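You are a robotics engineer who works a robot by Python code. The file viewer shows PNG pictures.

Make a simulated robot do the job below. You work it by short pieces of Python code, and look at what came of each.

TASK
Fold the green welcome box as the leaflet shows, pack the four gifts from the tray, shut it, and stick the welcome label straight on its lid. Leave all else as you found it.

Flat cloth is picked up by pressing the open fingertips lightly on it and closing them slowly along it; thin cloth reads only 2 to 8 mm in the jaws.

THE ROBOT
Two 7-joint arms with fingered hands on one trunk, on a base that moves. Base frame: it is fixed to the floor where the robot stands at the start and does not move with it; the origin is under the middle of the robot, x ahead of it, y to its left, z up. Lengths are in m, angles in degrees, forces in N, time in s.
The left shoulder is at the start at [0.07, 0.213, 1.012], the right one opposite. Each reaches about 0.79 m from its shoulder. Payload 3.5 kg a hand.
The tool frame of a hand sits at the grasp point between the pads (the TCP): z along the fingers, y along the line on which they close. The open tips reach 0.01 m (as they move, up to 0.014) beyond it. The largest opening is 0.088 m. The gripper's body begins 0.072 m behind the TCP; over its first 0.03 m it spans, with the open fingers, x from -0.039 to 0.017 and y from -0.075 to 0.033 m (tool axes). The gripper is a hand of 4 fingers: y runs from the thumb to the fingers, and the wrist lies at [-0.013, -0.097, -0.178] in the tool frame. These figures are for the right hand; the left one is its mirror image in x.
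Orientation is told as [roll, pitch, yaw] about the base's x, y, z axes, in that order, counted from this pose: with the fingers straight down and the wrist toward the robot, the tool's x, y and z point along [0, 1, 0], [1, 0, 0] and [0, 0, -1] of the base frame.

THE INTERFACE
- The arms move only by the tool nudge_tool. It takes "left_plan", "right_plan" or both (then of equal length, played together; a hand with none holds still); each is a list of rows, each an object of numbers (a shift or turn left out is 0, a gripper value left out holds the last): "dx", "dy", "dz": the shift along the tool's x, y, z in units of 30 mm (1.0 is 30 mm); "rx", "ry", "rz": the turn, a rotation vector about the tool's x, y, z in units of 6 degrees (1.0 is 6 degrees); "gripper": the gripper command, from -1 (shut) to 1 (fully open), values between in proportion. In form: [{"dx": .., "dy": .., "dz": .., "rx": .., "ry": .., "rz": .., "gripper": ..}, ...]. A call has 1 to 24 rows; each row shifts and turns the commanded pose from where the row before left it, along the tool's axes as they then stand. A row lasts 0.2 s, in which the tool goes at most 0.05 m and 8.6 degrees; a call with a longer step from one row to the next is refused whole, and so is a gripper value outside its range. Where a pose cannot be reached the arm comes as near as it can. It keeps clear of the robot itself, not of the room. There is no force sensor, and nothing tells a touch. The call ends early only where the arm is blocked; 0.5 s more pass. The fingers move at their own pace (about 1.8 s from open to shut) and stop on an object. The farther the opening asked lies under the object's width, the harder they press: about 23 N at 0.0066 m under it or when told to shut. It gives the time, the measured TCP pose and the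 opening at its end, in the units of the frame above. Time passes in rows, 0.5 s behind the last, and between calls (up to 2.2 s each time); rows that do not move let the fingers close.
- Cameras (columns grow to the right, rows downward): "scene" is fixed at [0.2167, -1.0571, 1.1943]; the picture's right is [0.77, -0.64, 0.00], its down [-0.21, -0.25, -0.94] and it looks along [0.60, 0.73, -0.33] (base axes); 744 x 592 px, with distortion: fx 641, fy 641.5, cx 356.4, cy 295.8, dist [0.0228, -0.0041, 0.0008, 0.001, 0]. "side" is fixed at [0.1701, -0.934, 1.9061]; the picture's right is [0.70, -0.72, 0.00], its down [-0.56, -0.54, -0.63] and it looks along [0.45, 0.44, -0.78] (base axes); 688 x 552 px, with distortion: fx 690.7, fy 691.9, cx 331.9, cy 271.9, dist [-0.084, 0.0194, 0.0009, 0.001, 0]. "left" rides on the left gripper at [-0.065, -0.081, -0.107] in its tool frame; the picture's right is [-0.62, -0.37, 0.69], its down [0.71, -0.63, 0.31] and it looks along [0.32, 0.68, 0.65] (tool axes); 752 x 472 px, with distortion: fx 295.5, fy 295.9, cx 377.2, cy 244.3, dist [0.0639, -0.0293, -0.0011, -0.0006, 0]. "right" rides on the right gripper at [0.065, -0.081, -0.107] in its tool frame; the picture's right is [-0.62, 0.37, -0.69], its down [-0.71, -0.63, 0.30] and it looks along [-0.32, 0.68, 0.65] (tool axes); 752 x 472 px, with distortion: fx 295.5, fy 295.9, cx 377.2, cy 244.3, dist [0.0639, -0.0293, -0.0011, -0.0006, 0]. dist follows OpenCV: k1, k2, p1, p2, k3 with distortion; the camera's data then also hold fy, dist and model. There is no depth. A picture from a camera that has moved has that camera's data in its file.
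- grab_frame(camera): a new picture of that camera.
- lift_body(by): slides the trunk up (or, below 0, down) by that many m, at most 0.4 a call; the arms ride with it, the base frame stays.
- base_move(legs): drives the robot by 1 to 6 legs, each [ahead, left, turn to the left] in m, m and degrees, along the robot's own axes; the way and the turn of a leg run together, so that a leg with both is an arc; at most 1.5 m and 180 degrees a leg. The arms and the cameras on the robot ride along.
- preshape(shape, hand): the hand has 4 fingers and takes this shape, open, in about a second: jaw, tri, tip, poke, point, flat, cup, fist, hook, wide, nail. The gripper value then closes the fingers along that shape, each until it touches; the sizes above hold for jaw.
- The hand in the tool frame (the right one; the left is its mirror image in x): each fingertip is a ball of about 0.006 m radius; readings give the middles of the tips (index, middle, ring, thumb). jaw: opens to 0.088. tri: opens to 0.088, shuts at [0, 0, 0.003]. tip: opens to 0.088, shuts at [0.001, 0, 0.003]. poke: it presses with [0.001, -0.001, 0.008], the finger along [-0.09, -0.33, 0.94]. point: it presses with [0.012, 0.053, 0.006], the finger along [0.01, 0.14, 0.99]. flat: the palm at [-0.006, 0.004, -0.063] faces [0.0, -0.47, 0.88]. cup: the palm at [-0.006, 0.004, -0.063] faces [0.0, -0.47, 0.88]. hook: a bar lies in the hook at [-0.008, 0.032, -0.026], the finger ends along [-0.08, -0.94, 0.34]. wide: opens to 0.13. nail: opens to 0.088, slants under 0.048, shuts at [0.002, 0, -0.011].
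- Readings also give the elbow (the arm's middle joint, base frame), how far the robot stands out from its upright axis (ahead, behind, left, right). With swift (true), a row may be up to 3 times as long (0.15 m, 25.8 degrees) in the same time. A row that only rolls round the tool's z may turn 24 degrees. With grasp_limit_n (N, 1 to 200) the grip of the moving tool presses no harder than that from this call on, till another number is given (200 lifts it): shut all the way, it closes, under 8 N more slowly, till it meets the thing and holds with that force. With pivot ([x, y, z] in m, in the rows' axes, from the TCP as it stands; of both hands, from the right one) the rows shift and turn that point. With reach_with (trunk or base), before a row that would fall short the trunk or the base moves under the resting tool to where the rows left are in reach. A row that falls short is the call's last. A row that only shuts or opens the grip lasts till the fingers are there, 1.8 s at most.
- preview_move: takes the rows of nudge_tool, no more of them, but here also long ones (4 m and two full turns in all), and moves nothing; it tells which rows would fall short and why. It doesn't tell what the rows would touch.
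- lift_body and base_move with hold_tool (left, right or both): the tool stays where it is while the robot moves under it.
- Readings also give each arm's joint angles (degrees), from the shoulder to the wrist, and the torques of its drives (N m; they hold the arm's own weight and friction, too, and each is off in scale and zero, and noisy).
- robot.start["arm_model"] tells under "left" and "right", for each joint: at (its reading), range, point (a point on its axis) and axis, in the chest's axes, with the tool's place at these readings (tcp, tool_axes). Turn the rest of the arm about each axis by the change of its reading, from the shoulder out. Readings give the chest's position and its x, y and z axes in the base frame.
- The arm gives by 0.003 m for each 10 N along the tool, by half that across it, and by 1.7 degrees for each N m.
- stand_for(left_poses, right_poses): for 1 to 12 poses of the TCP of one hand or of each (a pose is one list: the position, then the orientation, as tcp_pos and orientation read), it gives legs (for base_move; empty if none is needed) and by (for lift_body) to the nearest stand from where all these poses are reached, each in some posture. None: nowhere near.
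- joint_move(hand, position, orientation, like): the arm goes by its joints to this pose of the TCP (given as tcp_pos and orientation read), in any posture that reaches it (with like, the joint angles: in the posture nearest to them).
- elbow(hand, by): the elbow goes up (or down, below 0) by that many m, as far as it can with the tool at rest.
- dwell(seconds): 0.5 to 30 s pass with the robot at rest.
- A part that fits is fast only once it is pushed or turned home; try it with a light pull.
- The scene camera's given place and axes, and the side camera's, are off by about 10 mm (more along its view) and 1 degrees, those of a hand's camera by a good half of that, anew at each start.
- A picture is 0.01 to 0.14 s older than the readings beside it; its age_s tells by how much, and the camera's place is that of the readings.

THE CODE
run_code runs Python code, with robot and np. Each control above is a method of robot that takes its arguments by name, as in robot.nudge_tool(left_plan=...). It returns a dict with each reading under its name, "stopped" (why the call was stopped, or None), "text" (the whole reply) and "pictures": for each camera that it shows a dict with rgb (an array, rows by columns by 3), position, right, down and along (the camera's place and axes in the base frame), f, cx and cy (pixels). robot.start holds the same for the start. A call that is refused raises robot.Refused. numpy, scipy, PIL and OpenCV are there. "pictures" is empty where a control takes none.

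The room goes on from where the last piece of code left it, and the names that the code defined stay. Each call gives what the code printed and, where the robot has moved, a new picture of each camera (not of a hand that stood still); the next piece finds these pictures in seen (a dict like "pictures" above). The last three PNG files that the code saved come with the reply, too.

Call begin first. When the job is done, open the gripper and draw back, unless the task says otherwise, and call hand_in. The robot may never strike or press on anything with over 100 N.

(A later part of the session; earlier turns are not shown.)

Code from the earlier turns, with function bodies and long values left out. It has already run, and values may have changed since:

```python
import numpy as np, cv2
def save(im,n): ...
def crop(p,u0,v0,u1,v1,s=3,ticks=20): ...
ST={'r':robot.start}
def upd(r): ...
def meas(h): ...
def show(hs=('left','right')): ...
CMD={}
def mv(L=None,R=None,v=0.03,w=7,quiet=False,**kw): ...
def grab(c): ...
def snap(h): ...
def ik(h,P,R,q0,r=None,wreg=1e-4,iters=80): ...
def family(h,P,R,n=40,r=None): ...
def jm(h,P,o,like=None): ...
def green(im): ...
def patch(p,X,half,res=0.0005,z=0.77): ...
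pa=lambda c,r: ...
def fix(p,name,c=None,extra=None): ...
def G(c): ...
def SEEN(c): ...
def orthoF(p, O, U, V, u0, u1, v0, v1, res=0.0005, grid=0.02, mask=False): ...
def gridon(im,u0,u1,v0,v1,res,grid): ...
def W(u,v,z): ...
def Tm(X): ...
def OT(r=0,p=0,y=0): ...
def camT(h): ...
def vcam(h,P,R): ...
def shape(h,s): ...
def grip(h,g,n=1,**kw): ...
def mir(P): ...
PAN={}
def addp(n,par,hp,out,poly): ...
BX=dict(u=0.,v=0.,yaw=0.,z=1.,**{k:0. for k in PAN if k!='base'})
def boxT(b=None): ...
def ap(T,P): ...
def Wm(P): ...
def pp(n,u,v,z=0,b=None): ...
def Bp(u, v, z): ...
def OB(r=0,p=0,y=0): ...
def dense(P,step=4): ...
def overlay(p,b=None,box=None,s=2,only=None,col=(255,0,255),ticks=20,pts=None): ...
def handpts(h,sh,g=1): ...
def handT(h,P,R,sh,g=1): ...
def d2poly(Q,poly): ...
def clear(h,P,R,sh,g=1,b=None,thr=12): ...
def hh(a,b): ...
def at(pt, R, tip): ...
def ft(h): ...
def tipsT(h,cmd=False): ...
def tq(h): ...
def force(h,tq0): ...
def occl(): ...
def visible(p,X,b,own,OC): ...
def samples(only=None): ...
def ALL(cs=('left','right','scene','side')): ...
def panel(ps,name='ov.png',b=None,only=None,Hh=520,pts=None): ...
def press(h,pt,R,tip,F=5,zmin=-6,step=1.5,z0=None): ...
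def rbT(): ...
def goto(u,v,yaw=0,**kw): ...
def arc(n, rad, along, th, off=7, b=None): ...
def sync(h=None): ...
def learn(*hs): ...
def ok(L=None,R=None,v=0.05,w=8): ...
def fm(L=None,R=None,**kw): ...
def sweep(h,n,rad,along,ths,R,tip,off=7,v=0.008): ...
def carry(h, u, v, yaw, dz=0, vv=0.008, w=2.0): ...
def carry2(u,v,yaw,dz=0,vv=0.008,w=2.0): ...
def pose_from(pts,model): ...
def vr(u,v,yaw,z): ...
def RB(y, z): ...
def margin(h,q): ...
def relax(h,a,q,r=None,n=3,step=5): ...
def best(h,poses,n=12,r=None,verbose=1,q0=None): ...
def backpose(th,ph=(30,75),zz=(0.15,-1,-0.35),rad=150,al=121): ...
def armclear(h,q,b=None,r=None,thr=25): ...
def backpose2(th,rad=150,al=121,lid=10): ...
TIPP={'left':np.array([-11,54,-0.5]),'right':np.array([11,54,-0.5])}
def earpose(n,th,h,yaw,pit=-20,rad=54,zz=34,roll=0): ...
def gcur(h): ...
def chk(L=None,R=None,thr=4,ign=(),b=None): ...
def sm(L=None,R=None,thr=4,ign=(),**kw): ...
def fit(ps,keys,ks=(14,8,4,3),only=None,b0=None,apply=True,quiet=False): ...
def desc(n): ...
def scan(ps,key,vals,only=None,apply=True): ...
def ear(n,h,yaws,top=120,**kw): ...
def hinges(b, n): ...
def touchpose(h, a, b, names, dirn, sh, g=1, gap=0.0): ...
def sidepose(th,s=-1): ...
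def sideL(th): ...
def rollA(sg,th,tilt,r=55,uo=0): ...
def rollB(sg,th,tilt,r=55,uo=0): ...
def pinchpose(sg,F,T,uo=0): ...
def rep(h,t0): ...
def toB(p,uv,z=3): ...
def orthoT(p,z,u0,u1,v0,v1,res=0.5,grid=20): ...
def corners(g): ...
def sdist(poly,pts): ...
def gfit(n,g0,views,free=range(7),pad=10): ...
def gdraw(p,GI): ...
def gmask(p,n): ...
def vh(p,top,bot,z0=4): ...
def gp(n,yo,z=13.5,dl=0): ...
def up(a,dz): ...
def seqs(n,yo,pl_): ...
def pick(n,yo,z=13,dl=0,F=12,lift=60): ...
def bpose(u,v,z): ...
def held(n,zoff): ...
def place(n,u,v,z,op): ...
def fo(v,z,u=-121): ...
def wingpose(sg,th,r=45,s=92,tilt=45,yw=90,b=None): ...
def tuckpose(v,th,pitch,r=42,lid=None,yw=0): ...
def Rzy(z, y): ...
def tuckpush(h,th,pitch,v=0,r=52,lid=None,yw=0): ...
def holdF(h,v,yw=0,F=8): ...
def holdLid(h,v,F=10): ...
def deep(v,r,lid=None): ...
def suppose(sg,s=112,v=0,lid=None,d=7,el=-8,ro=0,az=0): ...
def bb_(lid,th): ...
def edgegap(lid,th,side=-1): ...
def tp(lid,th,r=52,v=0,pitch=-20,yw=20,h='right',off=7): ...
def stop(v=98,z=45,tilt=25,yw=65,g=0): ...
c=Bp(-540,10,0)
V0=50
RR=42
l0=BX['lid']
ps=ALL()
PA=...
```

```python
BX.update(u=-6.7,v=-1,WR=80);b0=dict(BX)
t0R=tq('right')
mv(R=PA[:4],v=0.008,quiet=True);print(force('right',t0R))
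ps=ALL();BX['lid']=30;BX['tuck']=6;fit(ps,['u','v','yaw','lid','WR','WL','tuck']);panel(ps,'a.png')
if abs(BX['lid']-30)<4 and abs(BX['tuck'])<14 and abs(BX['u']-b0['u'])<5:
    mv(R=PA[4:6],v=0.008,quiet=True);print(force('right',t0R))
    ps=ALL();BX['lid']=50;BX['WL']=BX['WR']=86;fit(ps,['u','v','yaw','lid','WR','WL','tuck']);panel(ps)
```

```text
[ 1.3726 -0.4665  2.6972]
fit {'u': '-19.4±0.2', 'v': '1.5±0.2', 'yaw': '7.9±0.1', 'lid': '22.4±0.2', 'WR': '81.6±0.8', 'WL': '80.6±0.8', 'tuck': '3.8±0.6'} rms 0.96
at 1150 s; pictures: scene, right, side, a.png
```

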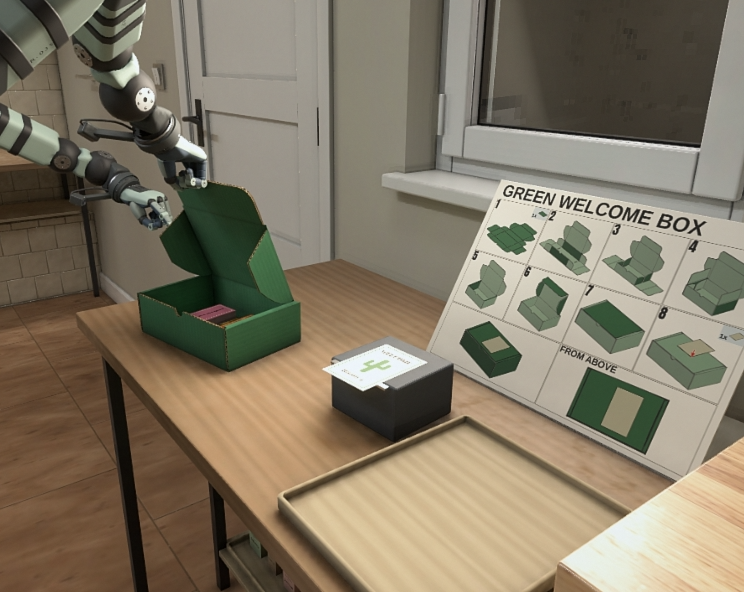

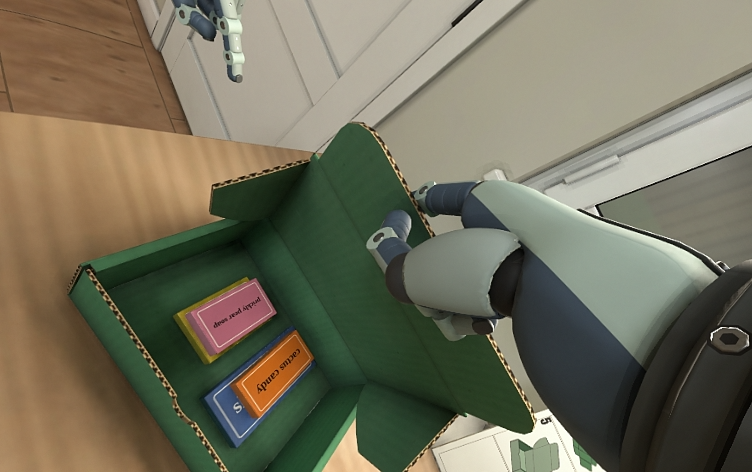

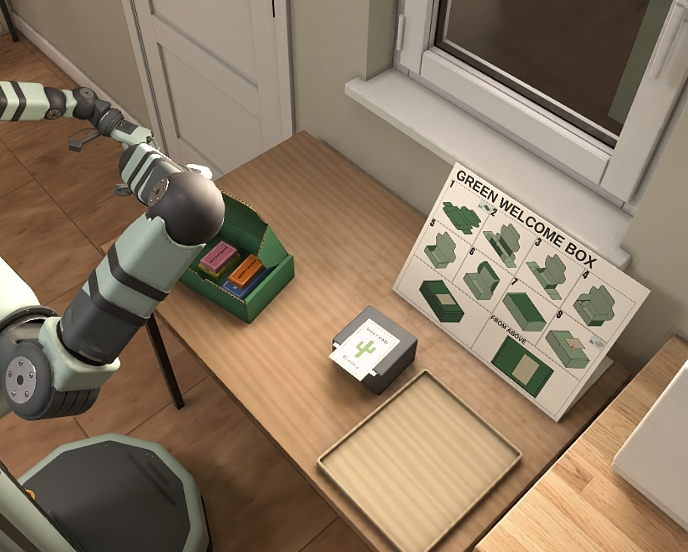

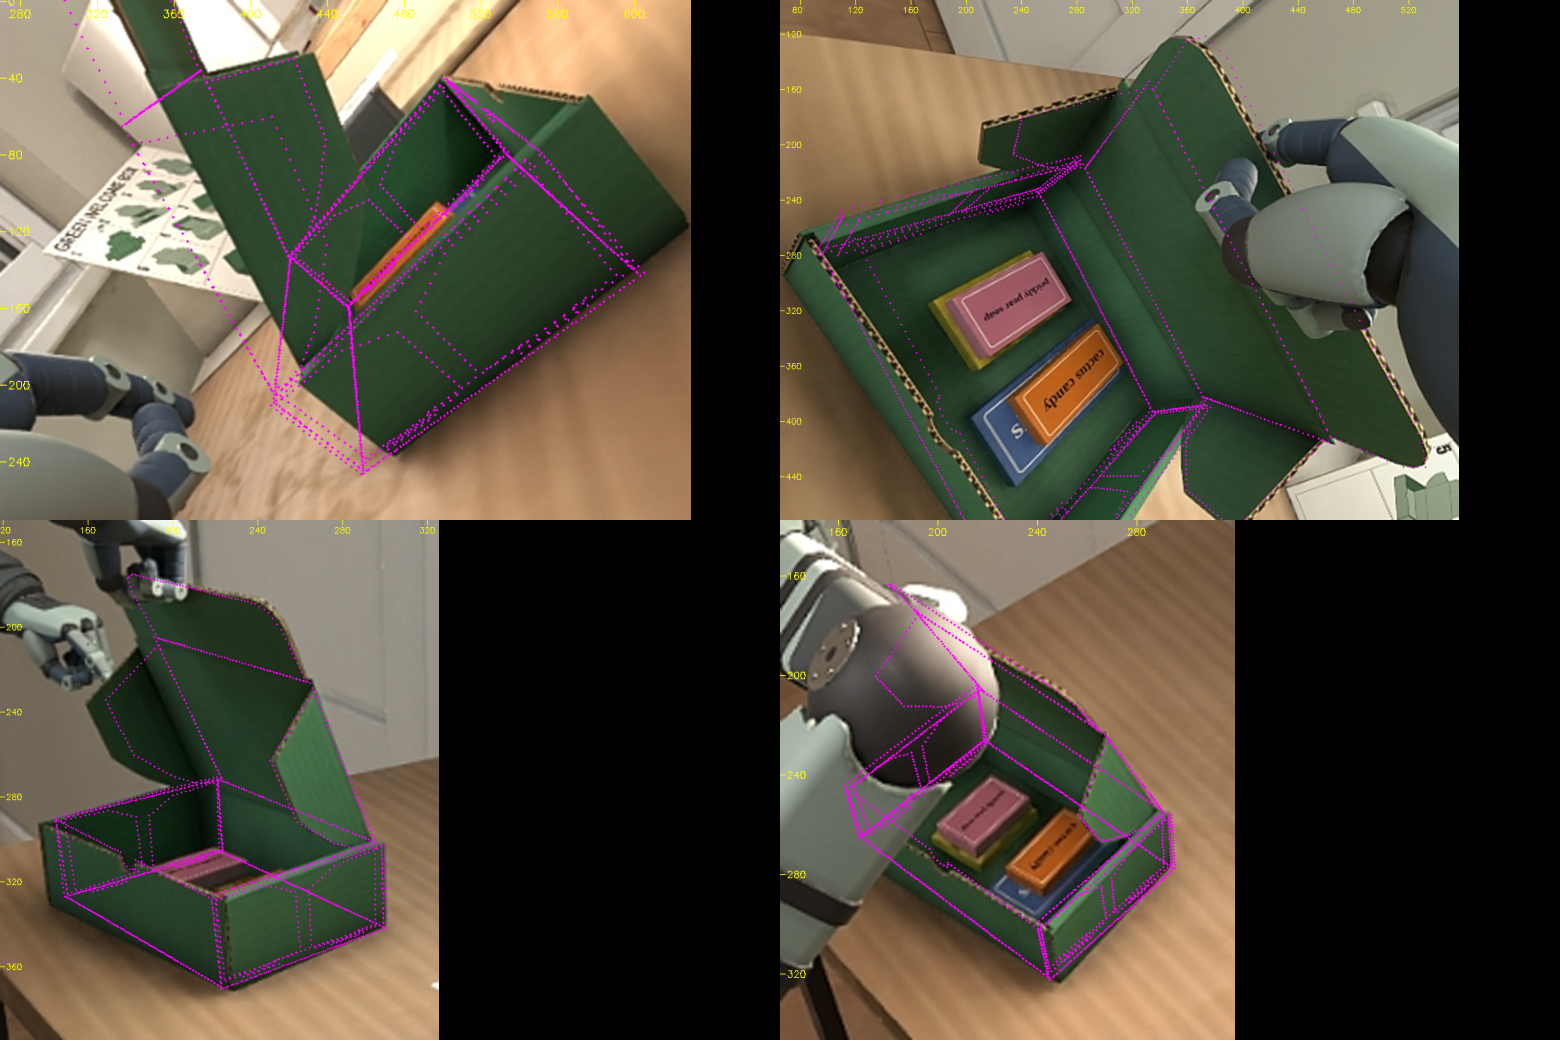

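```python
BX.update(u=-28,v=1,yaw=12.5,lid=21,tuck=4)
fit(ps,['u','v','yaw','lid']);fit(ps,['u','v','yaw','lid','WR','WL','tuck','pitch'],ks=(6,4,3),apply=False);fit(ps,['u','v','yaw','lid','WR','WL','tuck'],ks=(6,4,3));panel(ps)
save(np.hstack([crop(ps[1],200,150,300,250,s=6),crop(ps[1],310,360,410,460,s=6),crop(ps[0],400,130,500,230,s=6)]),'a.png')
```

```text
fit {'u': '-28.2±0.1', 'v': '-1.1±0.1', 'yaw': '13.2±0.1', 'lid': '22.3±0.1'} rms 1.01
fit {'u': '-28.7±0.1', 'v': '-1.3±0.1', 'yaw': '13.1±0.1', 'lid': '24.3±0.2', 'WR': '82.2±0.7', 'WL': '79.3±0.5', 'tuck': '-0.6±0.6', 'pitch': '1.3±0.1'} rms 0.93
fit {'u': '-28.0±0.1', 'v': '-1.3±0.1', 'yaw': '13.3±0.1', 'lid': '22.9±0.1', 'WR': '84.1±0.7', 'WL': '80.1±0.5', 'tuck': '0.8±0.5'} rms 0.99
at 1150 s; pictures: ov.png, a.png
```

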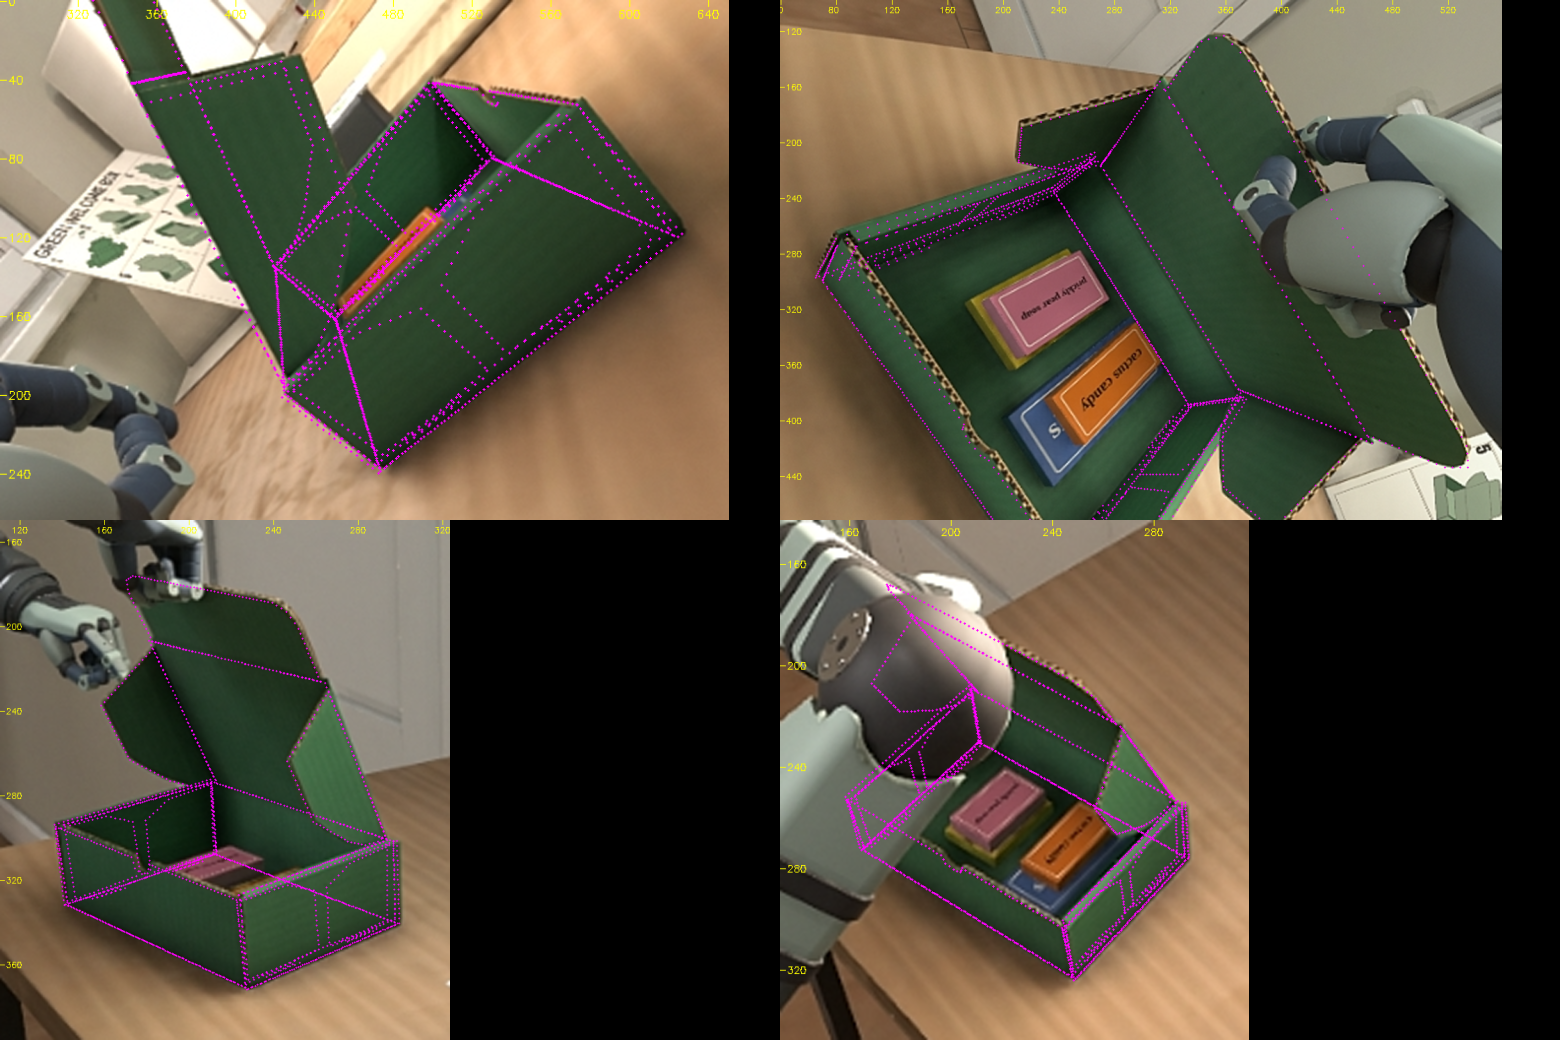

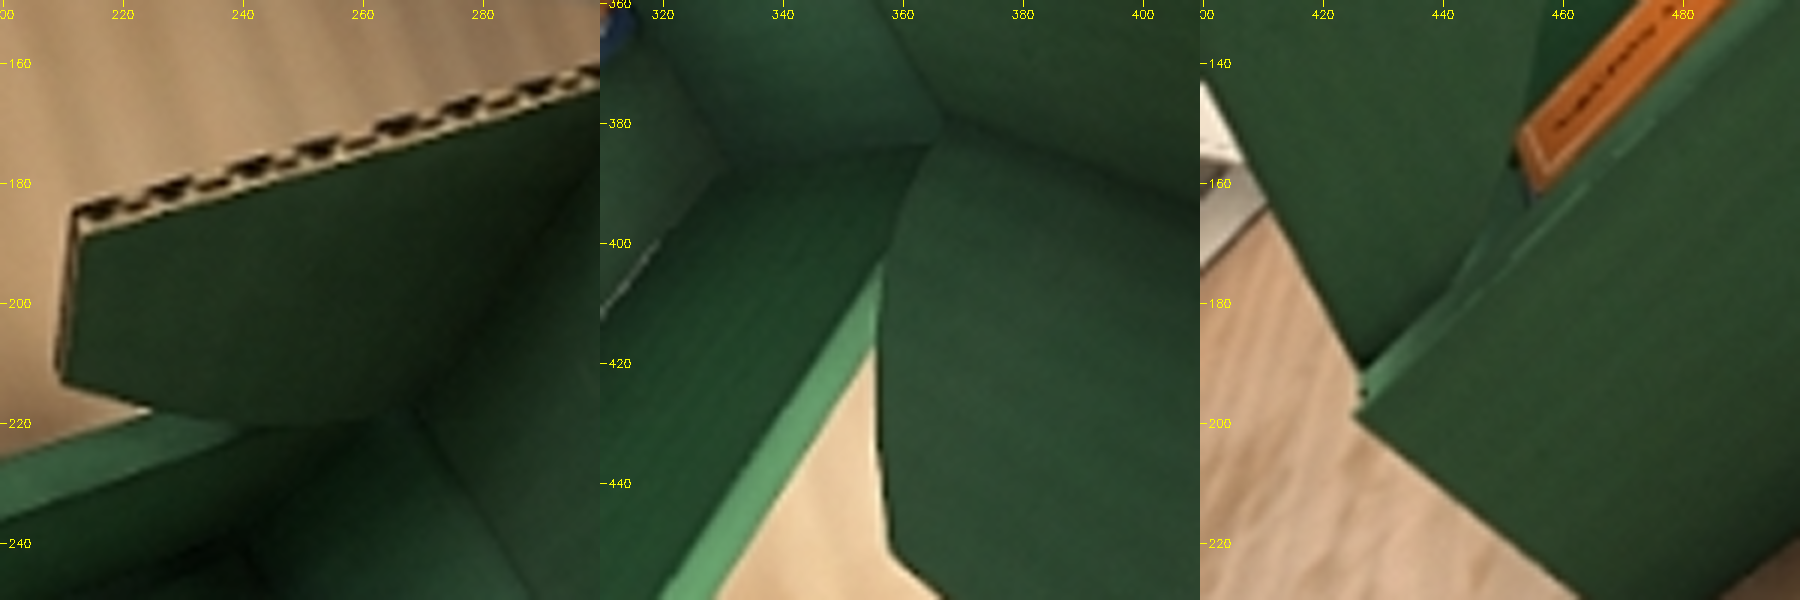

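```python
def tipin(h,n): return ap(np.linalg.inv(boxT()[n]),tipsT(h)[0])
print(tipin('right','tuck')-[288.5,0,0])
def fstop(v,g=0,z=35): return at(Bp(-82.3-g,v,z),OB(0,-30,-55),TIPP['left'])
W2=[at(Bp(-90,220,120),OB(0,-28,-65),TIPP['left']),fstop(110,40,70),fstop(58,14)]
print(chk(L=W2),clear('left',*fstop(58),'point',1),hh((*fstop(58),'point',1),(*tp(55,5,42,50,-11,32),'point',1)),clear('left',*fstop(58),'point',1,b=bb_(58,8),thr=40))
sm(L=W2)
ps=ALL();fit(ps[:2],['u','v','yaw','lid'],ks=(6,4,3));panel(ps);show()
```

```text
[29.2968 47.3583 -5.7434]
{} {'F': (-7.0, 'ring'), 'eFL': (-6.9, 'ring'), 'SL': (-5.3, 'ring'), 'TL': (2.1, 'ring'), 'IL': (-1.0, 'ring')} (103.6, 'index', 'index') {'base': (27.4, 'index'), 'F': (-7.0, 'ring'), 'eFL': (-6.9, 'ring'), 'SL': (-5.3, 'ring'), 'TL': (2.1, 'ring'), 'IL': (-1.0, 'ring'), 'WL': (21.1, 'ring'), 'table': (27.9, 'thumb')}
left [0.5479, -0.0552, 0.7703] [-0.1, -29.8, -45.1] gap 0.0001 err mm [-1.1  1.3 -0.1] deg [ 0.1  0.2 -0.1]
fit {'u': '-33.0±0.2', 'v': '-0.8±0.1', 'yaw': '13.0±0.1', 'lid': '21.5±0.1'} rms 0.69
left [0.5479, -0.0552, 0.7703] [-0.1, -29.8, -45.1] gap 0.0001 point q [80.6, 48.6, 30.2, 125.1, -47.9, 22.4, -123.3] elb [0.4195, 0.2841, 1.0581]
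right [0.6429, -0.1235, 0.9911] [0.1, -5.9, 27.6] gap 0.0803 point q [133.4, 15.6, 60.7, 116.1, 45.1, 10.9, -15.3] elb [0.4595, -0.4086, 1.311]
t 1153.1 stopped None base [0.1614, -0.1467, 1.7] chest [0.1641, -0.1481, 1.1182]
at 1153 s; pictures: scene, left, side, ov.png
```

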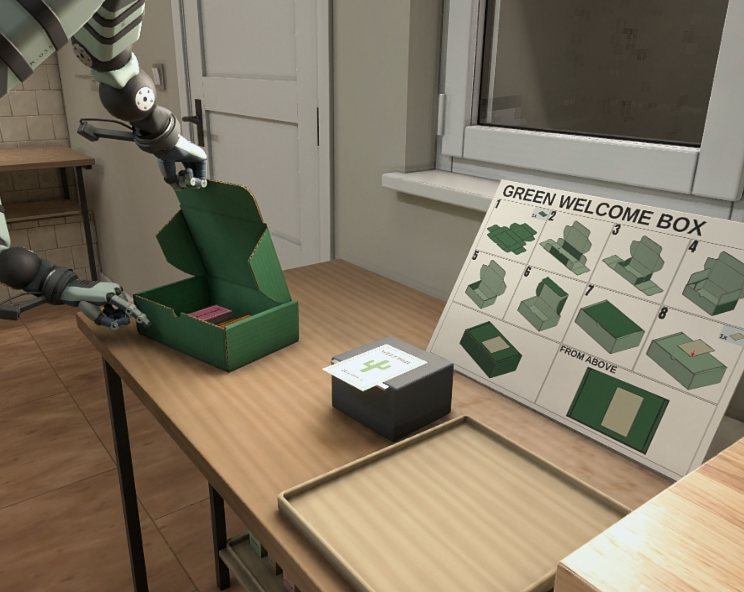

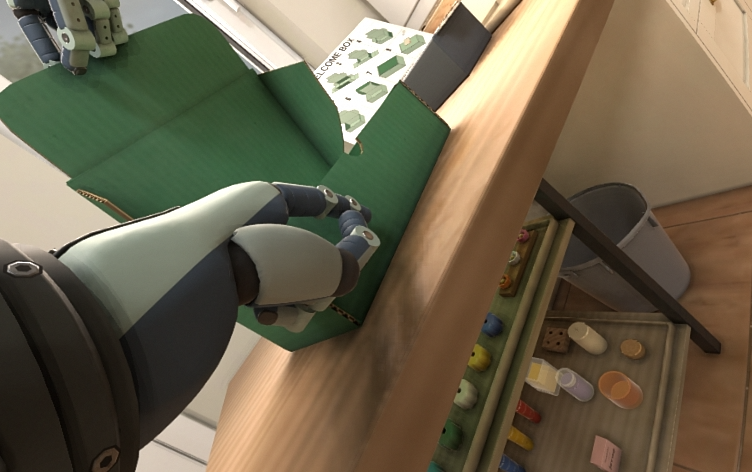

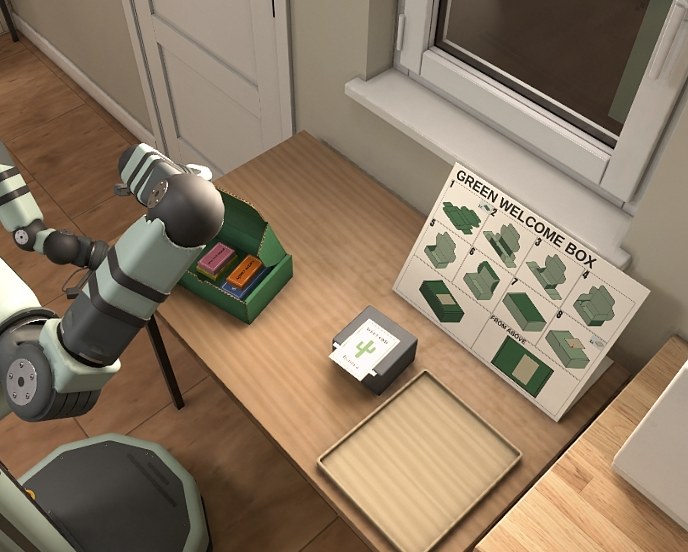

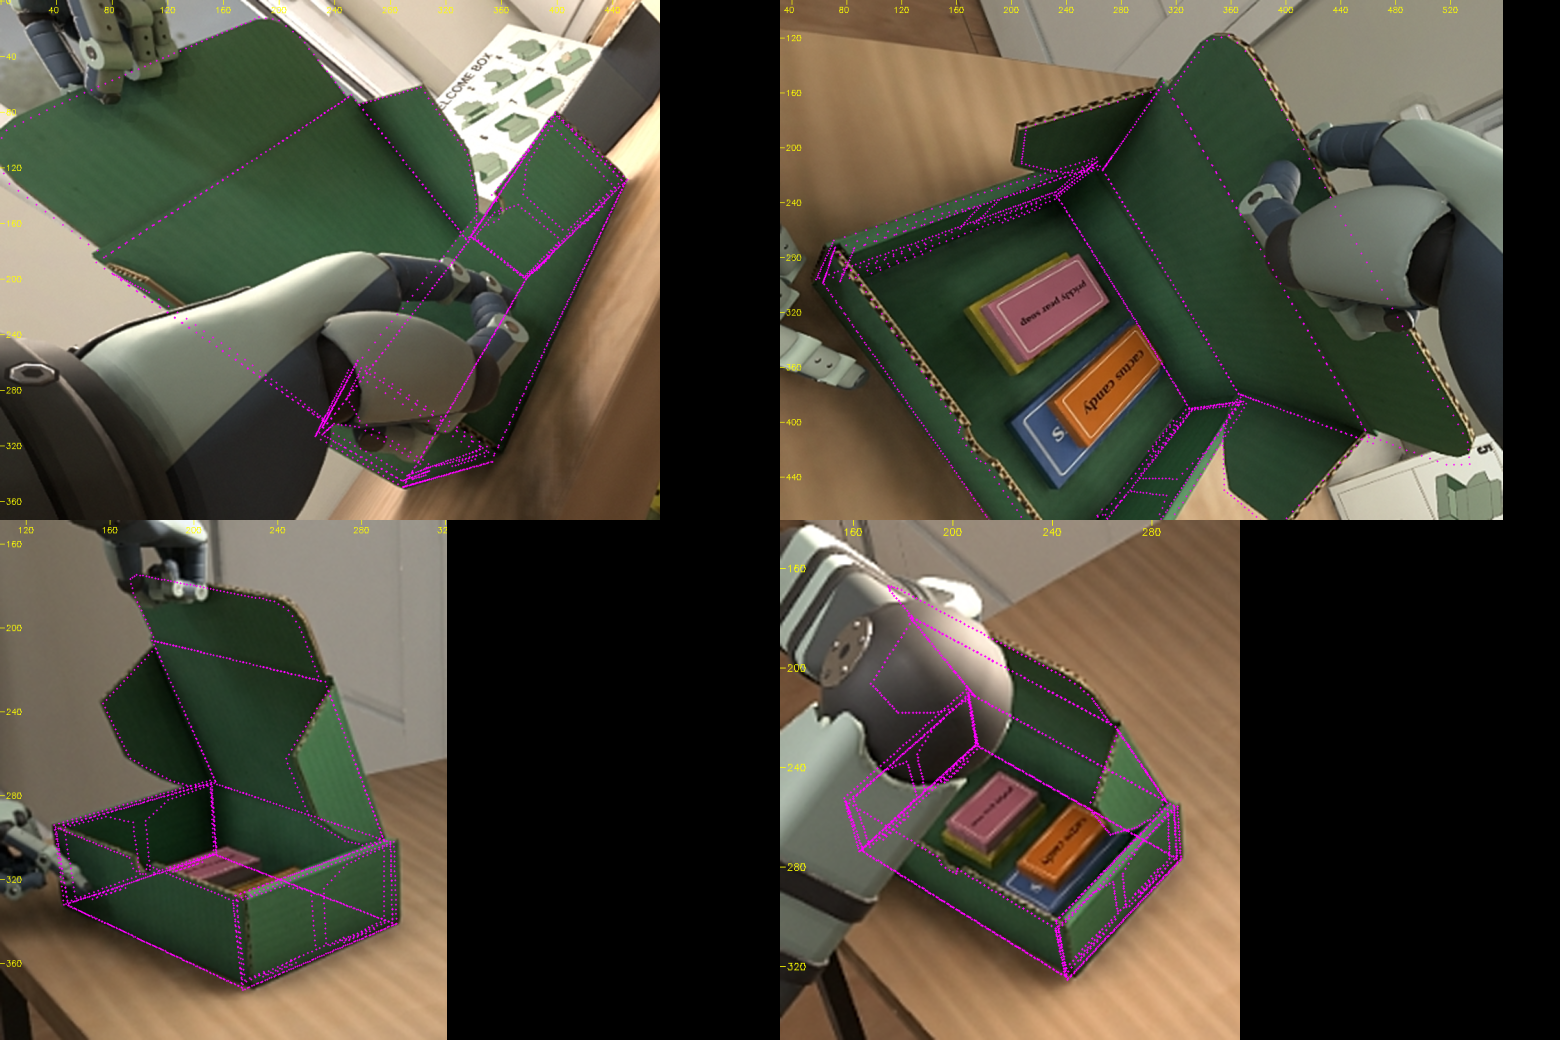

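```python
print(clear('right',*meas('right'),'point',1,thr=8))
BX.update(u=-32,v=-1,yaw=13.4)
def fstop(v,g=0,z=35): return at(Bp(-82.3-g,v,z),OB(0,-28,-32),TIPP['left'])
print(clear('left',*fstop(58),'point',1),ok(L=[fstop(58,10),fstop(58,-2)]))
sm(L=fstop(58,10),thr=1)
t0L=tq('left');mv(L=fstop(58,-1),v=0.003)
ps=ALL();fit(ps,['u','v','yaw','lid','tuck'],ks=(6,4,3));print(tipin('right','tuck')-[288.5,0,0]);panel(ps)
```

```text
{'tuck': (-7.4, 'ring')}
{'F': (-0.6, 'index')} True
left [0.533, -0.0682, 0.7714] [0.1, -27.8, -22.1] gap 0.0001 err mm [-1.   0.1 -0.6] deg [ 0.2  0.2 -0.2]
left [0.5445, -0.0657, 0.7724] [0.3, -27.9, -22.0] gap 0.0806 err mm [-0.3  0.7  0.4] deg [ 0.3 -0.   0. ]
fit {'u': '-29.8±0.2', 'v': '-1.8±0.1', 'yaw': '13.9±0.1', 'lid': '21.8±0.1', 'tuck': '1.3±0.5'} rms 0.96
[28.1498 46.7716 -4.71  ]
at 1156 s; pictures: scene, right, left, side, ov.png
```

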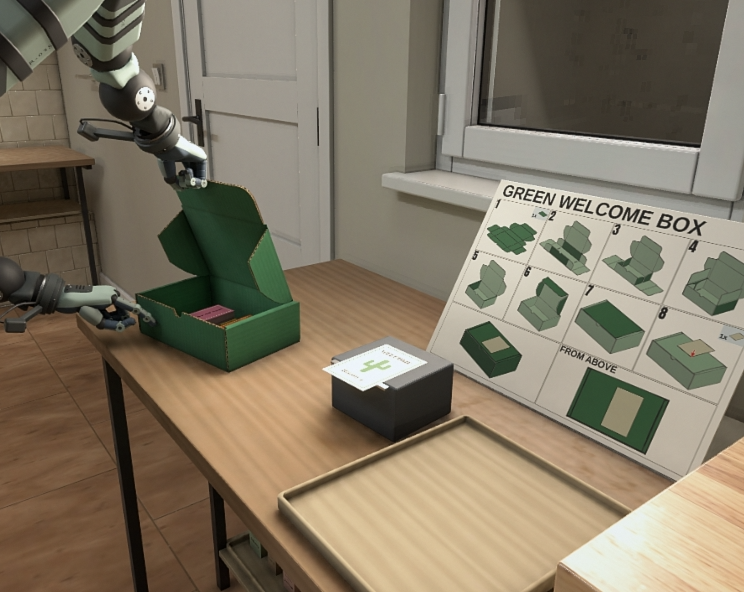

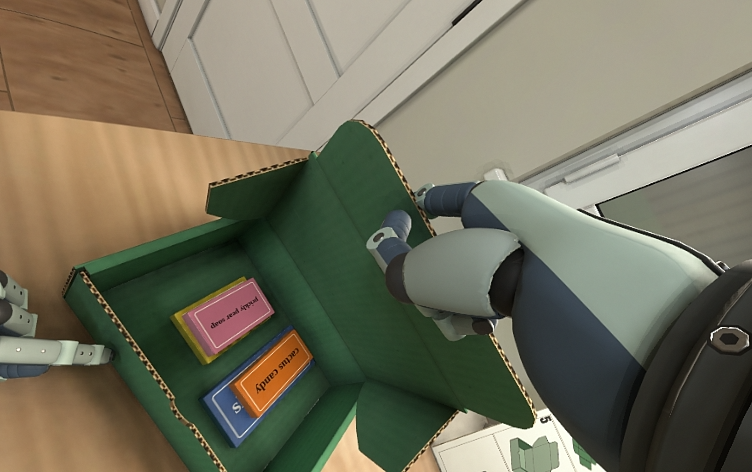

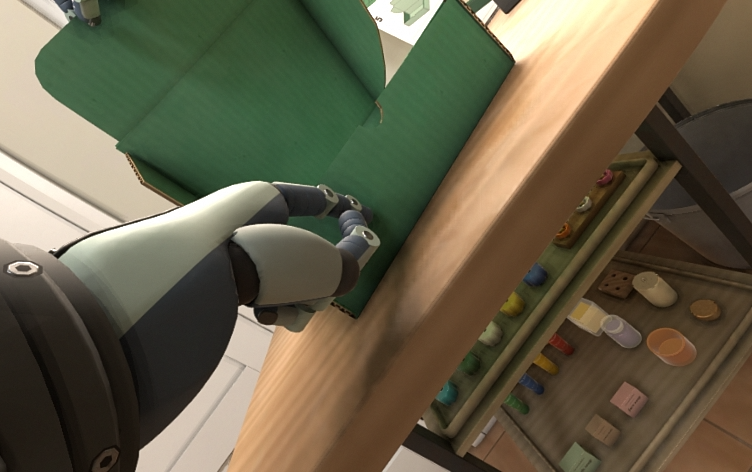

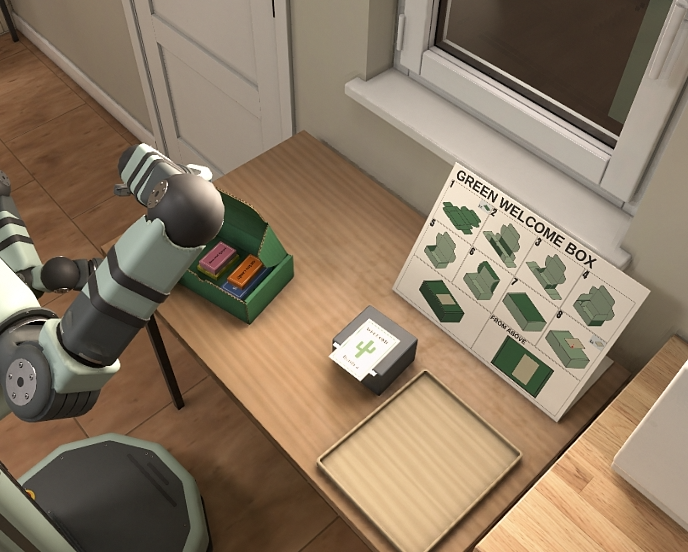

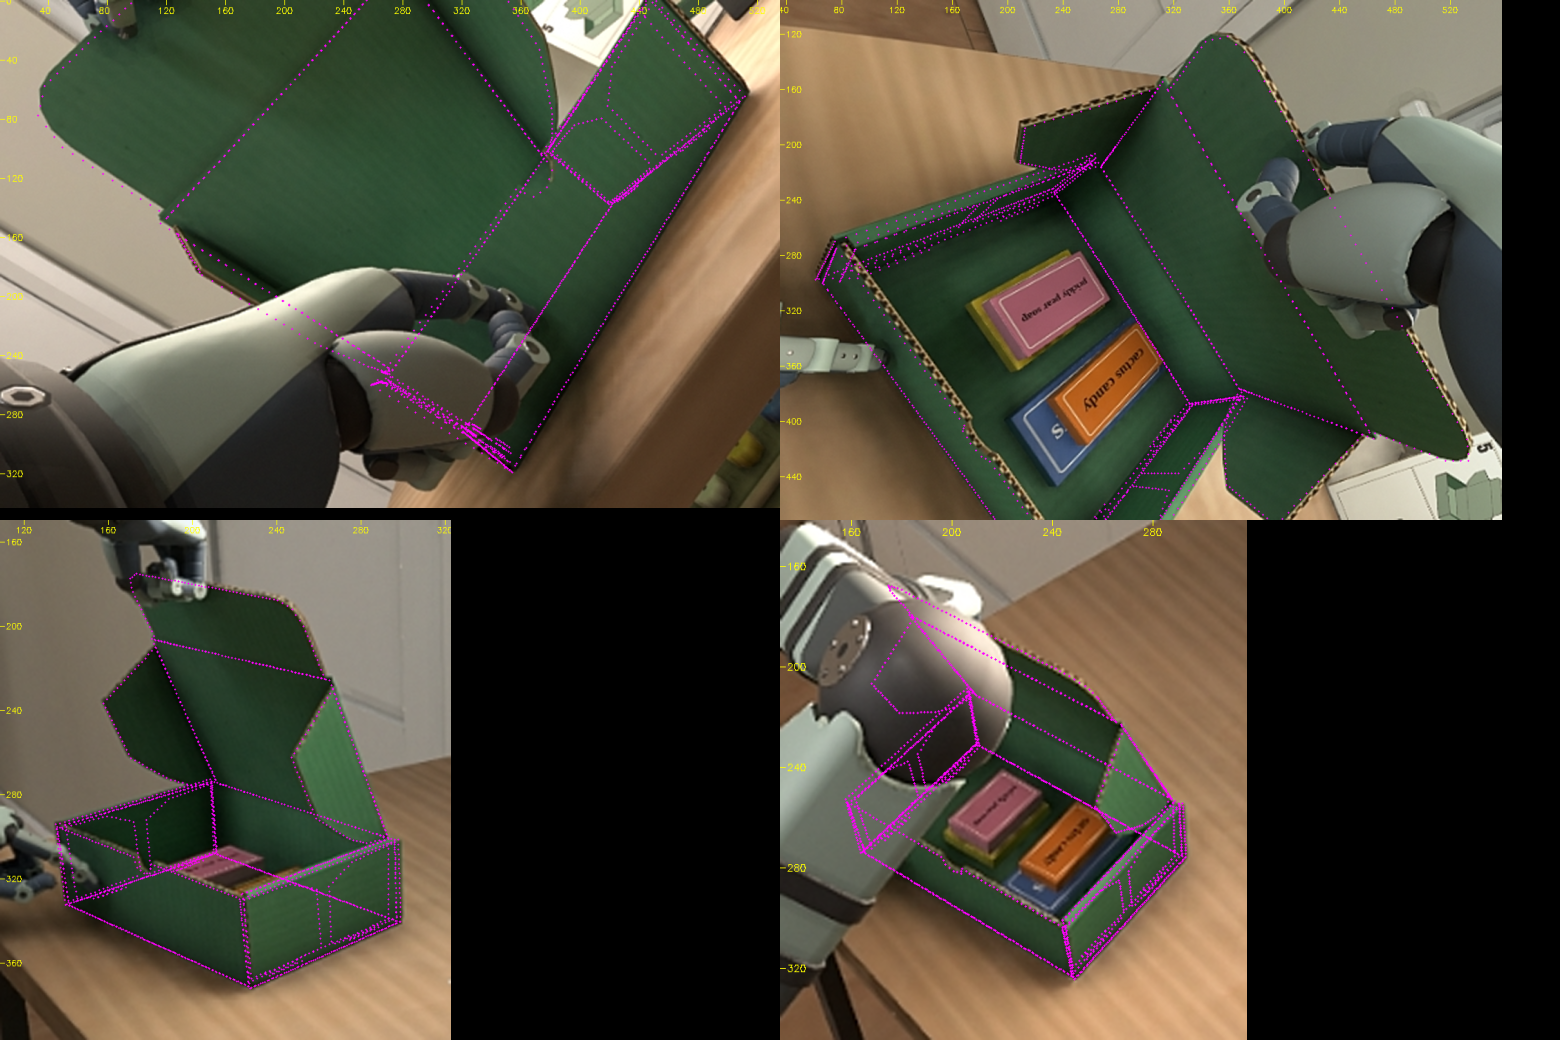

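```python
BX['u']=-31;b0=dict(BX)
mv(R=[tp(l,t,r,V0,p,y) for l,t,r,p,y in((22,2,38,-4,17),(24,3,46,-2,17),(30,4,46,-4,19),(37,5,45,-7,21),(45,6,44,-10,24))],v=0.007,quiet=True)
ps=ALL();BX['lid']=45;BX['tuck']=5;BX['WL']=BX['WR']=86;fit(ps,['u','v','yaw','lid','tuck']);fit(ps,['u','v','yaw','lid','tuck','WL','WR','pitch'],ks=(6,4,3),apply=False);print(tipin('right','tuck')-[288.5,0,0]);panel(ps)
```

```text
fit {'u': '-27.0±0.2', 'v': '-1.0±0.2', 'yaw': '12.9±0.1', 'lid': '45.4±0.1', 'tuck': '2.5±0.5'} rms 0.87
fit {'u': '-26.7±0.2', 'v': '-0.9±0.2', 'yaw': '12.8±0.1', 'lid': '44.8±0.2', 'tuck': '2.6±0.5', 'WL': '87.6±0.7', 'WR': '84.0±0.9', 'pitch': '-0.7±0.2'} rms 0.9
[48.8521 49.6022 -1.5604]
at 1159 s; pictures: scene, right, side, ov.png
```

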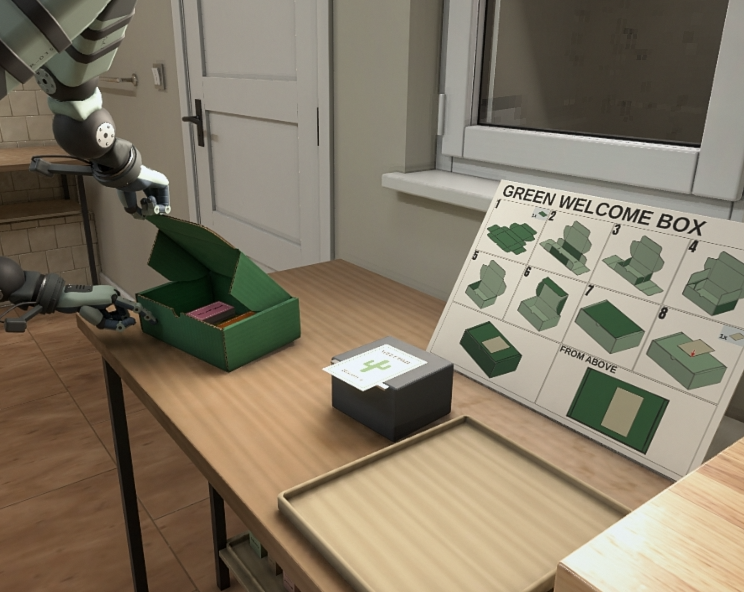

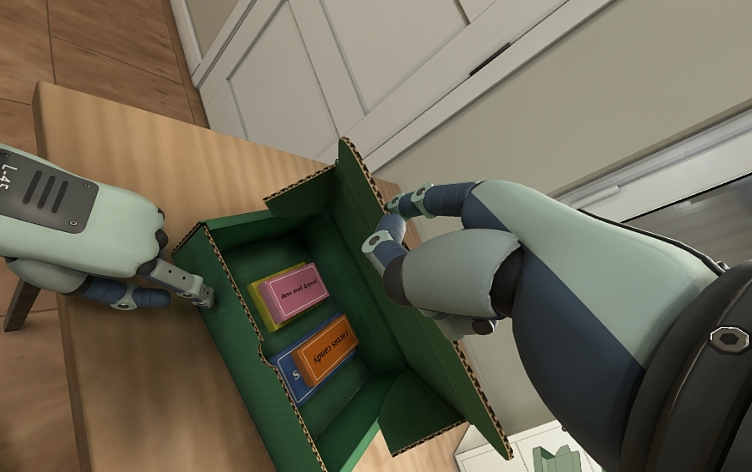

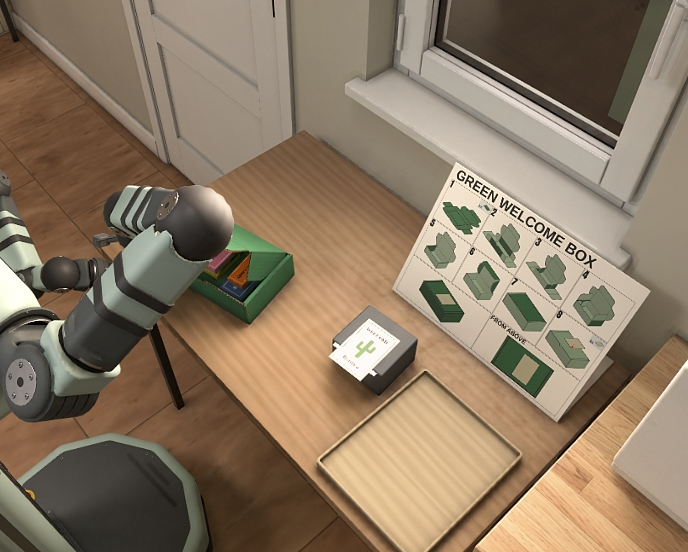

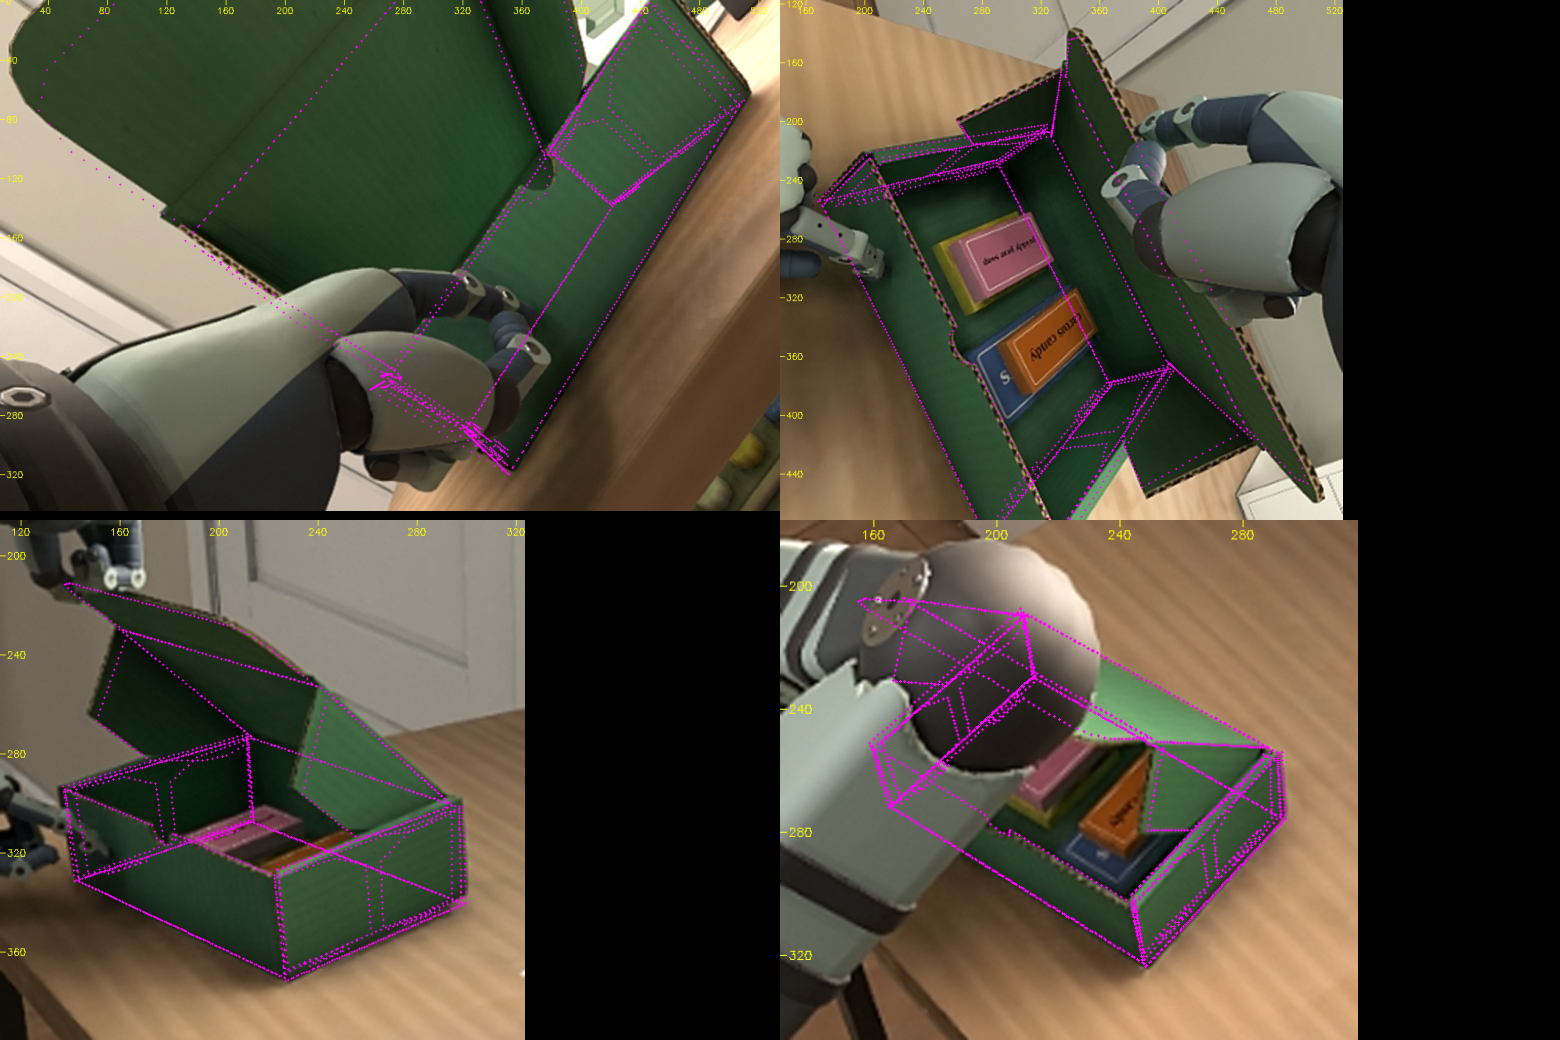

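```python
import inspect
print({k:(v['poly'] if k in('lid','tuck','WL','WR','F') else '') for k,v in PAN.items()})
ps=ALL()
panel(ps)
```

```text
{'base': '', 'F': array([[ -74.5, -112.5,    0. ],
       [-143. , -112.5,    0. ],
       [-143. ,  -11. ,    0. ],
       [-135. ,   -8. ,    0. ],
       [-132.5,    0. ,    0. ],
       [-135. ,    8. ,    0. ],
       [-143. ,   11. ,    0. ],
       [-143. ,  112.5,    0. ],
       [ -74.5,  112.5,    0. ]]), 'B': '', 'lid': array([[ 143. , -105. ,    0. ],
       [ 288.5, -105. ,    0. ],
       [ 288.5,  105. ,    0. ],
       [ 143. ,  105. ,    0. ]]), 'tuck': array([[ 288.5, -100. ,    0. ],
       [ 333. , -100. ,    0. ],
       [ 346. ,  -94.5,    0. ],
       [ 351.5,  -82. ,    0. ],
       [ 351.5,   82. ,    0. ],
       [ 346. ,   94.5,    0. ],
       [ 333. ,  100. ,    0. ],
       [ 288.5,  100. ,    0. ]]), 'eFL': '', 'eBL': '', 'SL': '', 'TL': '', 'IL': '', 'WL': array([[146. , 105. ,   0. ],
       [147.5, 114. ,   0. ],
       [155. , 127. ,   0. ],
       [170. , 141. ,   0. ],
       [207. , 163.5,   0. ],
       [261.5, 163.5,   0. ],
       [281. , 105. ,   0. ]]), 'eFR': '', 'eBR': '', 'SR': '', 'TR': '', 'IR': '', 'WR': array([[ 146. , -105. ,    0. ],
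       [ 147.5, -114. ,    0. ],
       [ 155. , -127. ,    0. ],
       [ 170. , -141. ,    0. ],
       [ 207. , -163.5,    0. ],
       [ 261.5, -163.5,    0. ],
       [ 281. , -105. ,    0. ]])}
at 1159 s; pictures: ov.png
```

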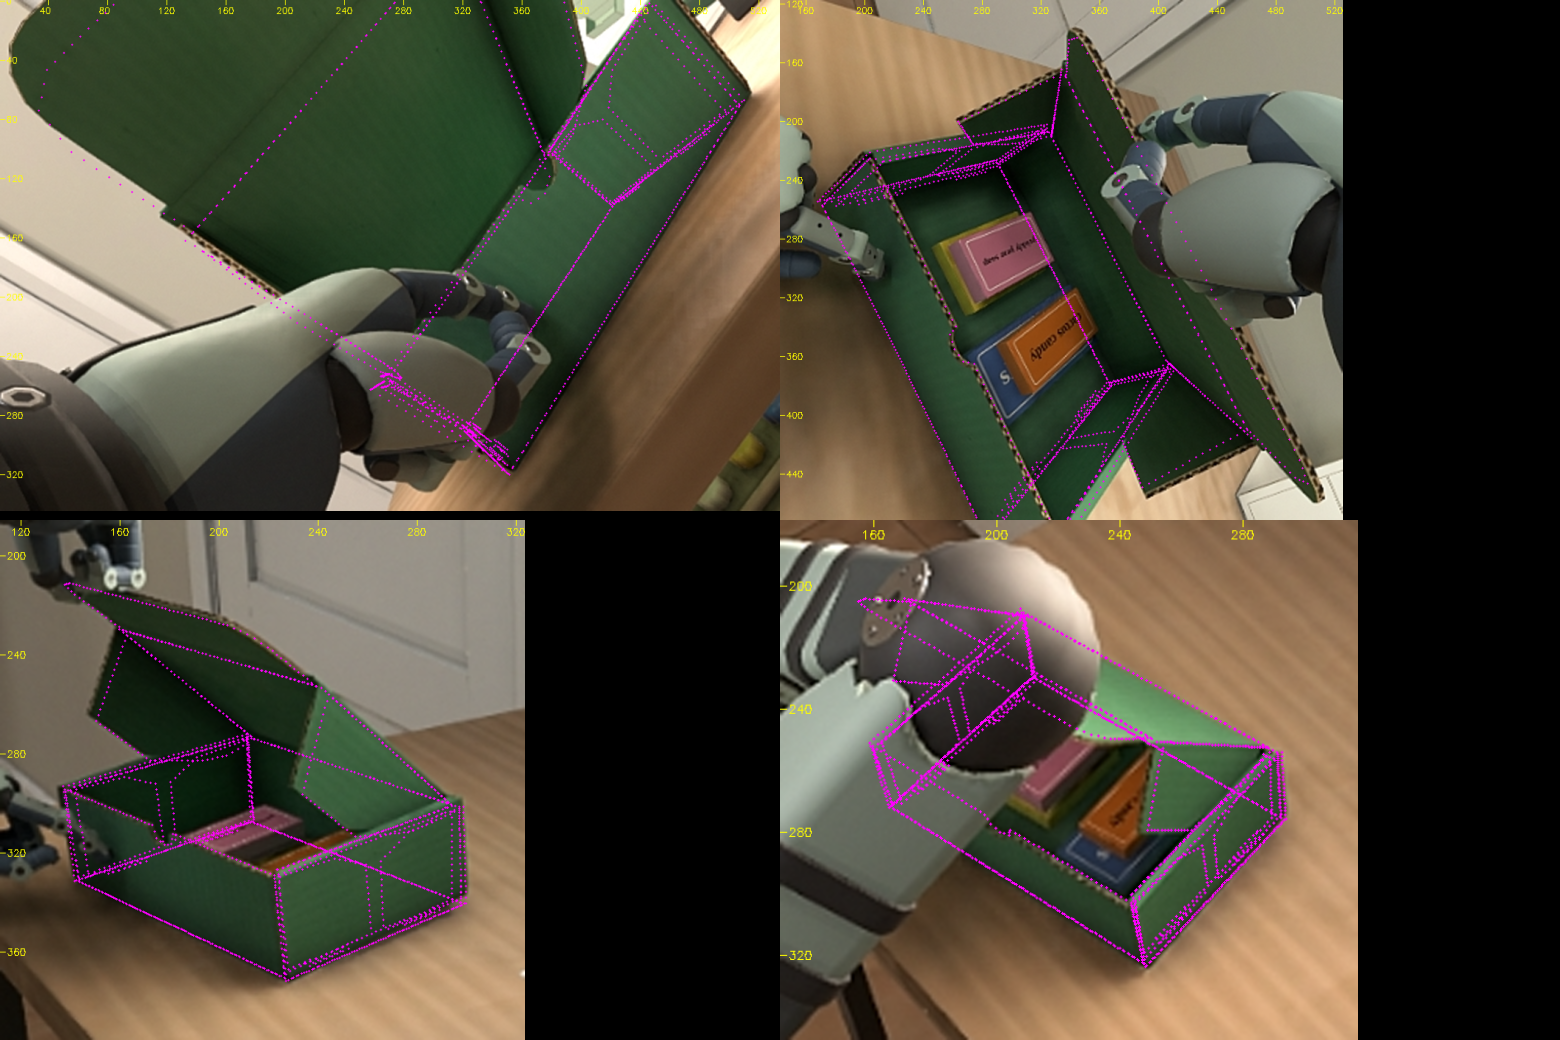

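```python
V0=50
path=[tp(50,6,43,V0,-11,30),tp(56,6,42,V0,-12,33)]
print(ok(R=path)); 
for l,p in zip((50,56),path):
    print(clear('right',*p,'point',gcur('right'),b=bb_(l,6),thr=6), hh((*CMD['left'],'point',gcur('left')),(*p,'point',gcur('right'))))
t0R=tq('right')
fm(R=path,v=0.006)
print(force('right',t0R))
BX['lid']=57;BX['tuck']=4
ps=ALL();fit(ps,['u','v','yaw','lid','tuck'],ks=(6,4,3));panel(ps)
print(tipin('right','tuck'))
```

```text
True
{'tuck': (-0.4, 'index')} (117.9, 'index', 'index')
{'tuck': (-0.4, 'index')} (99.4, 'index', 'index')
right [0.5645, -0.1466, 0.9274] [-0.1, -12.4, 42.3] gap 0.0805 err mm [ 1.5 -1.7 -1.8] deg [ 0.2 -0.4 -0.3]
[ 2.2846  0.7659 -2.7219]
fit {'u': '-26.3±0.2', 'v': '-3.5±0.2', 'yaw': '14.6±0.1', 'lid': '56.5±0.1', 'tuck': '7.2±0.5'} rms 0.8
[332.1695  50.0132  -2.8144]
at 1161 s; pictures: scene, right, left, side, ov.png
```

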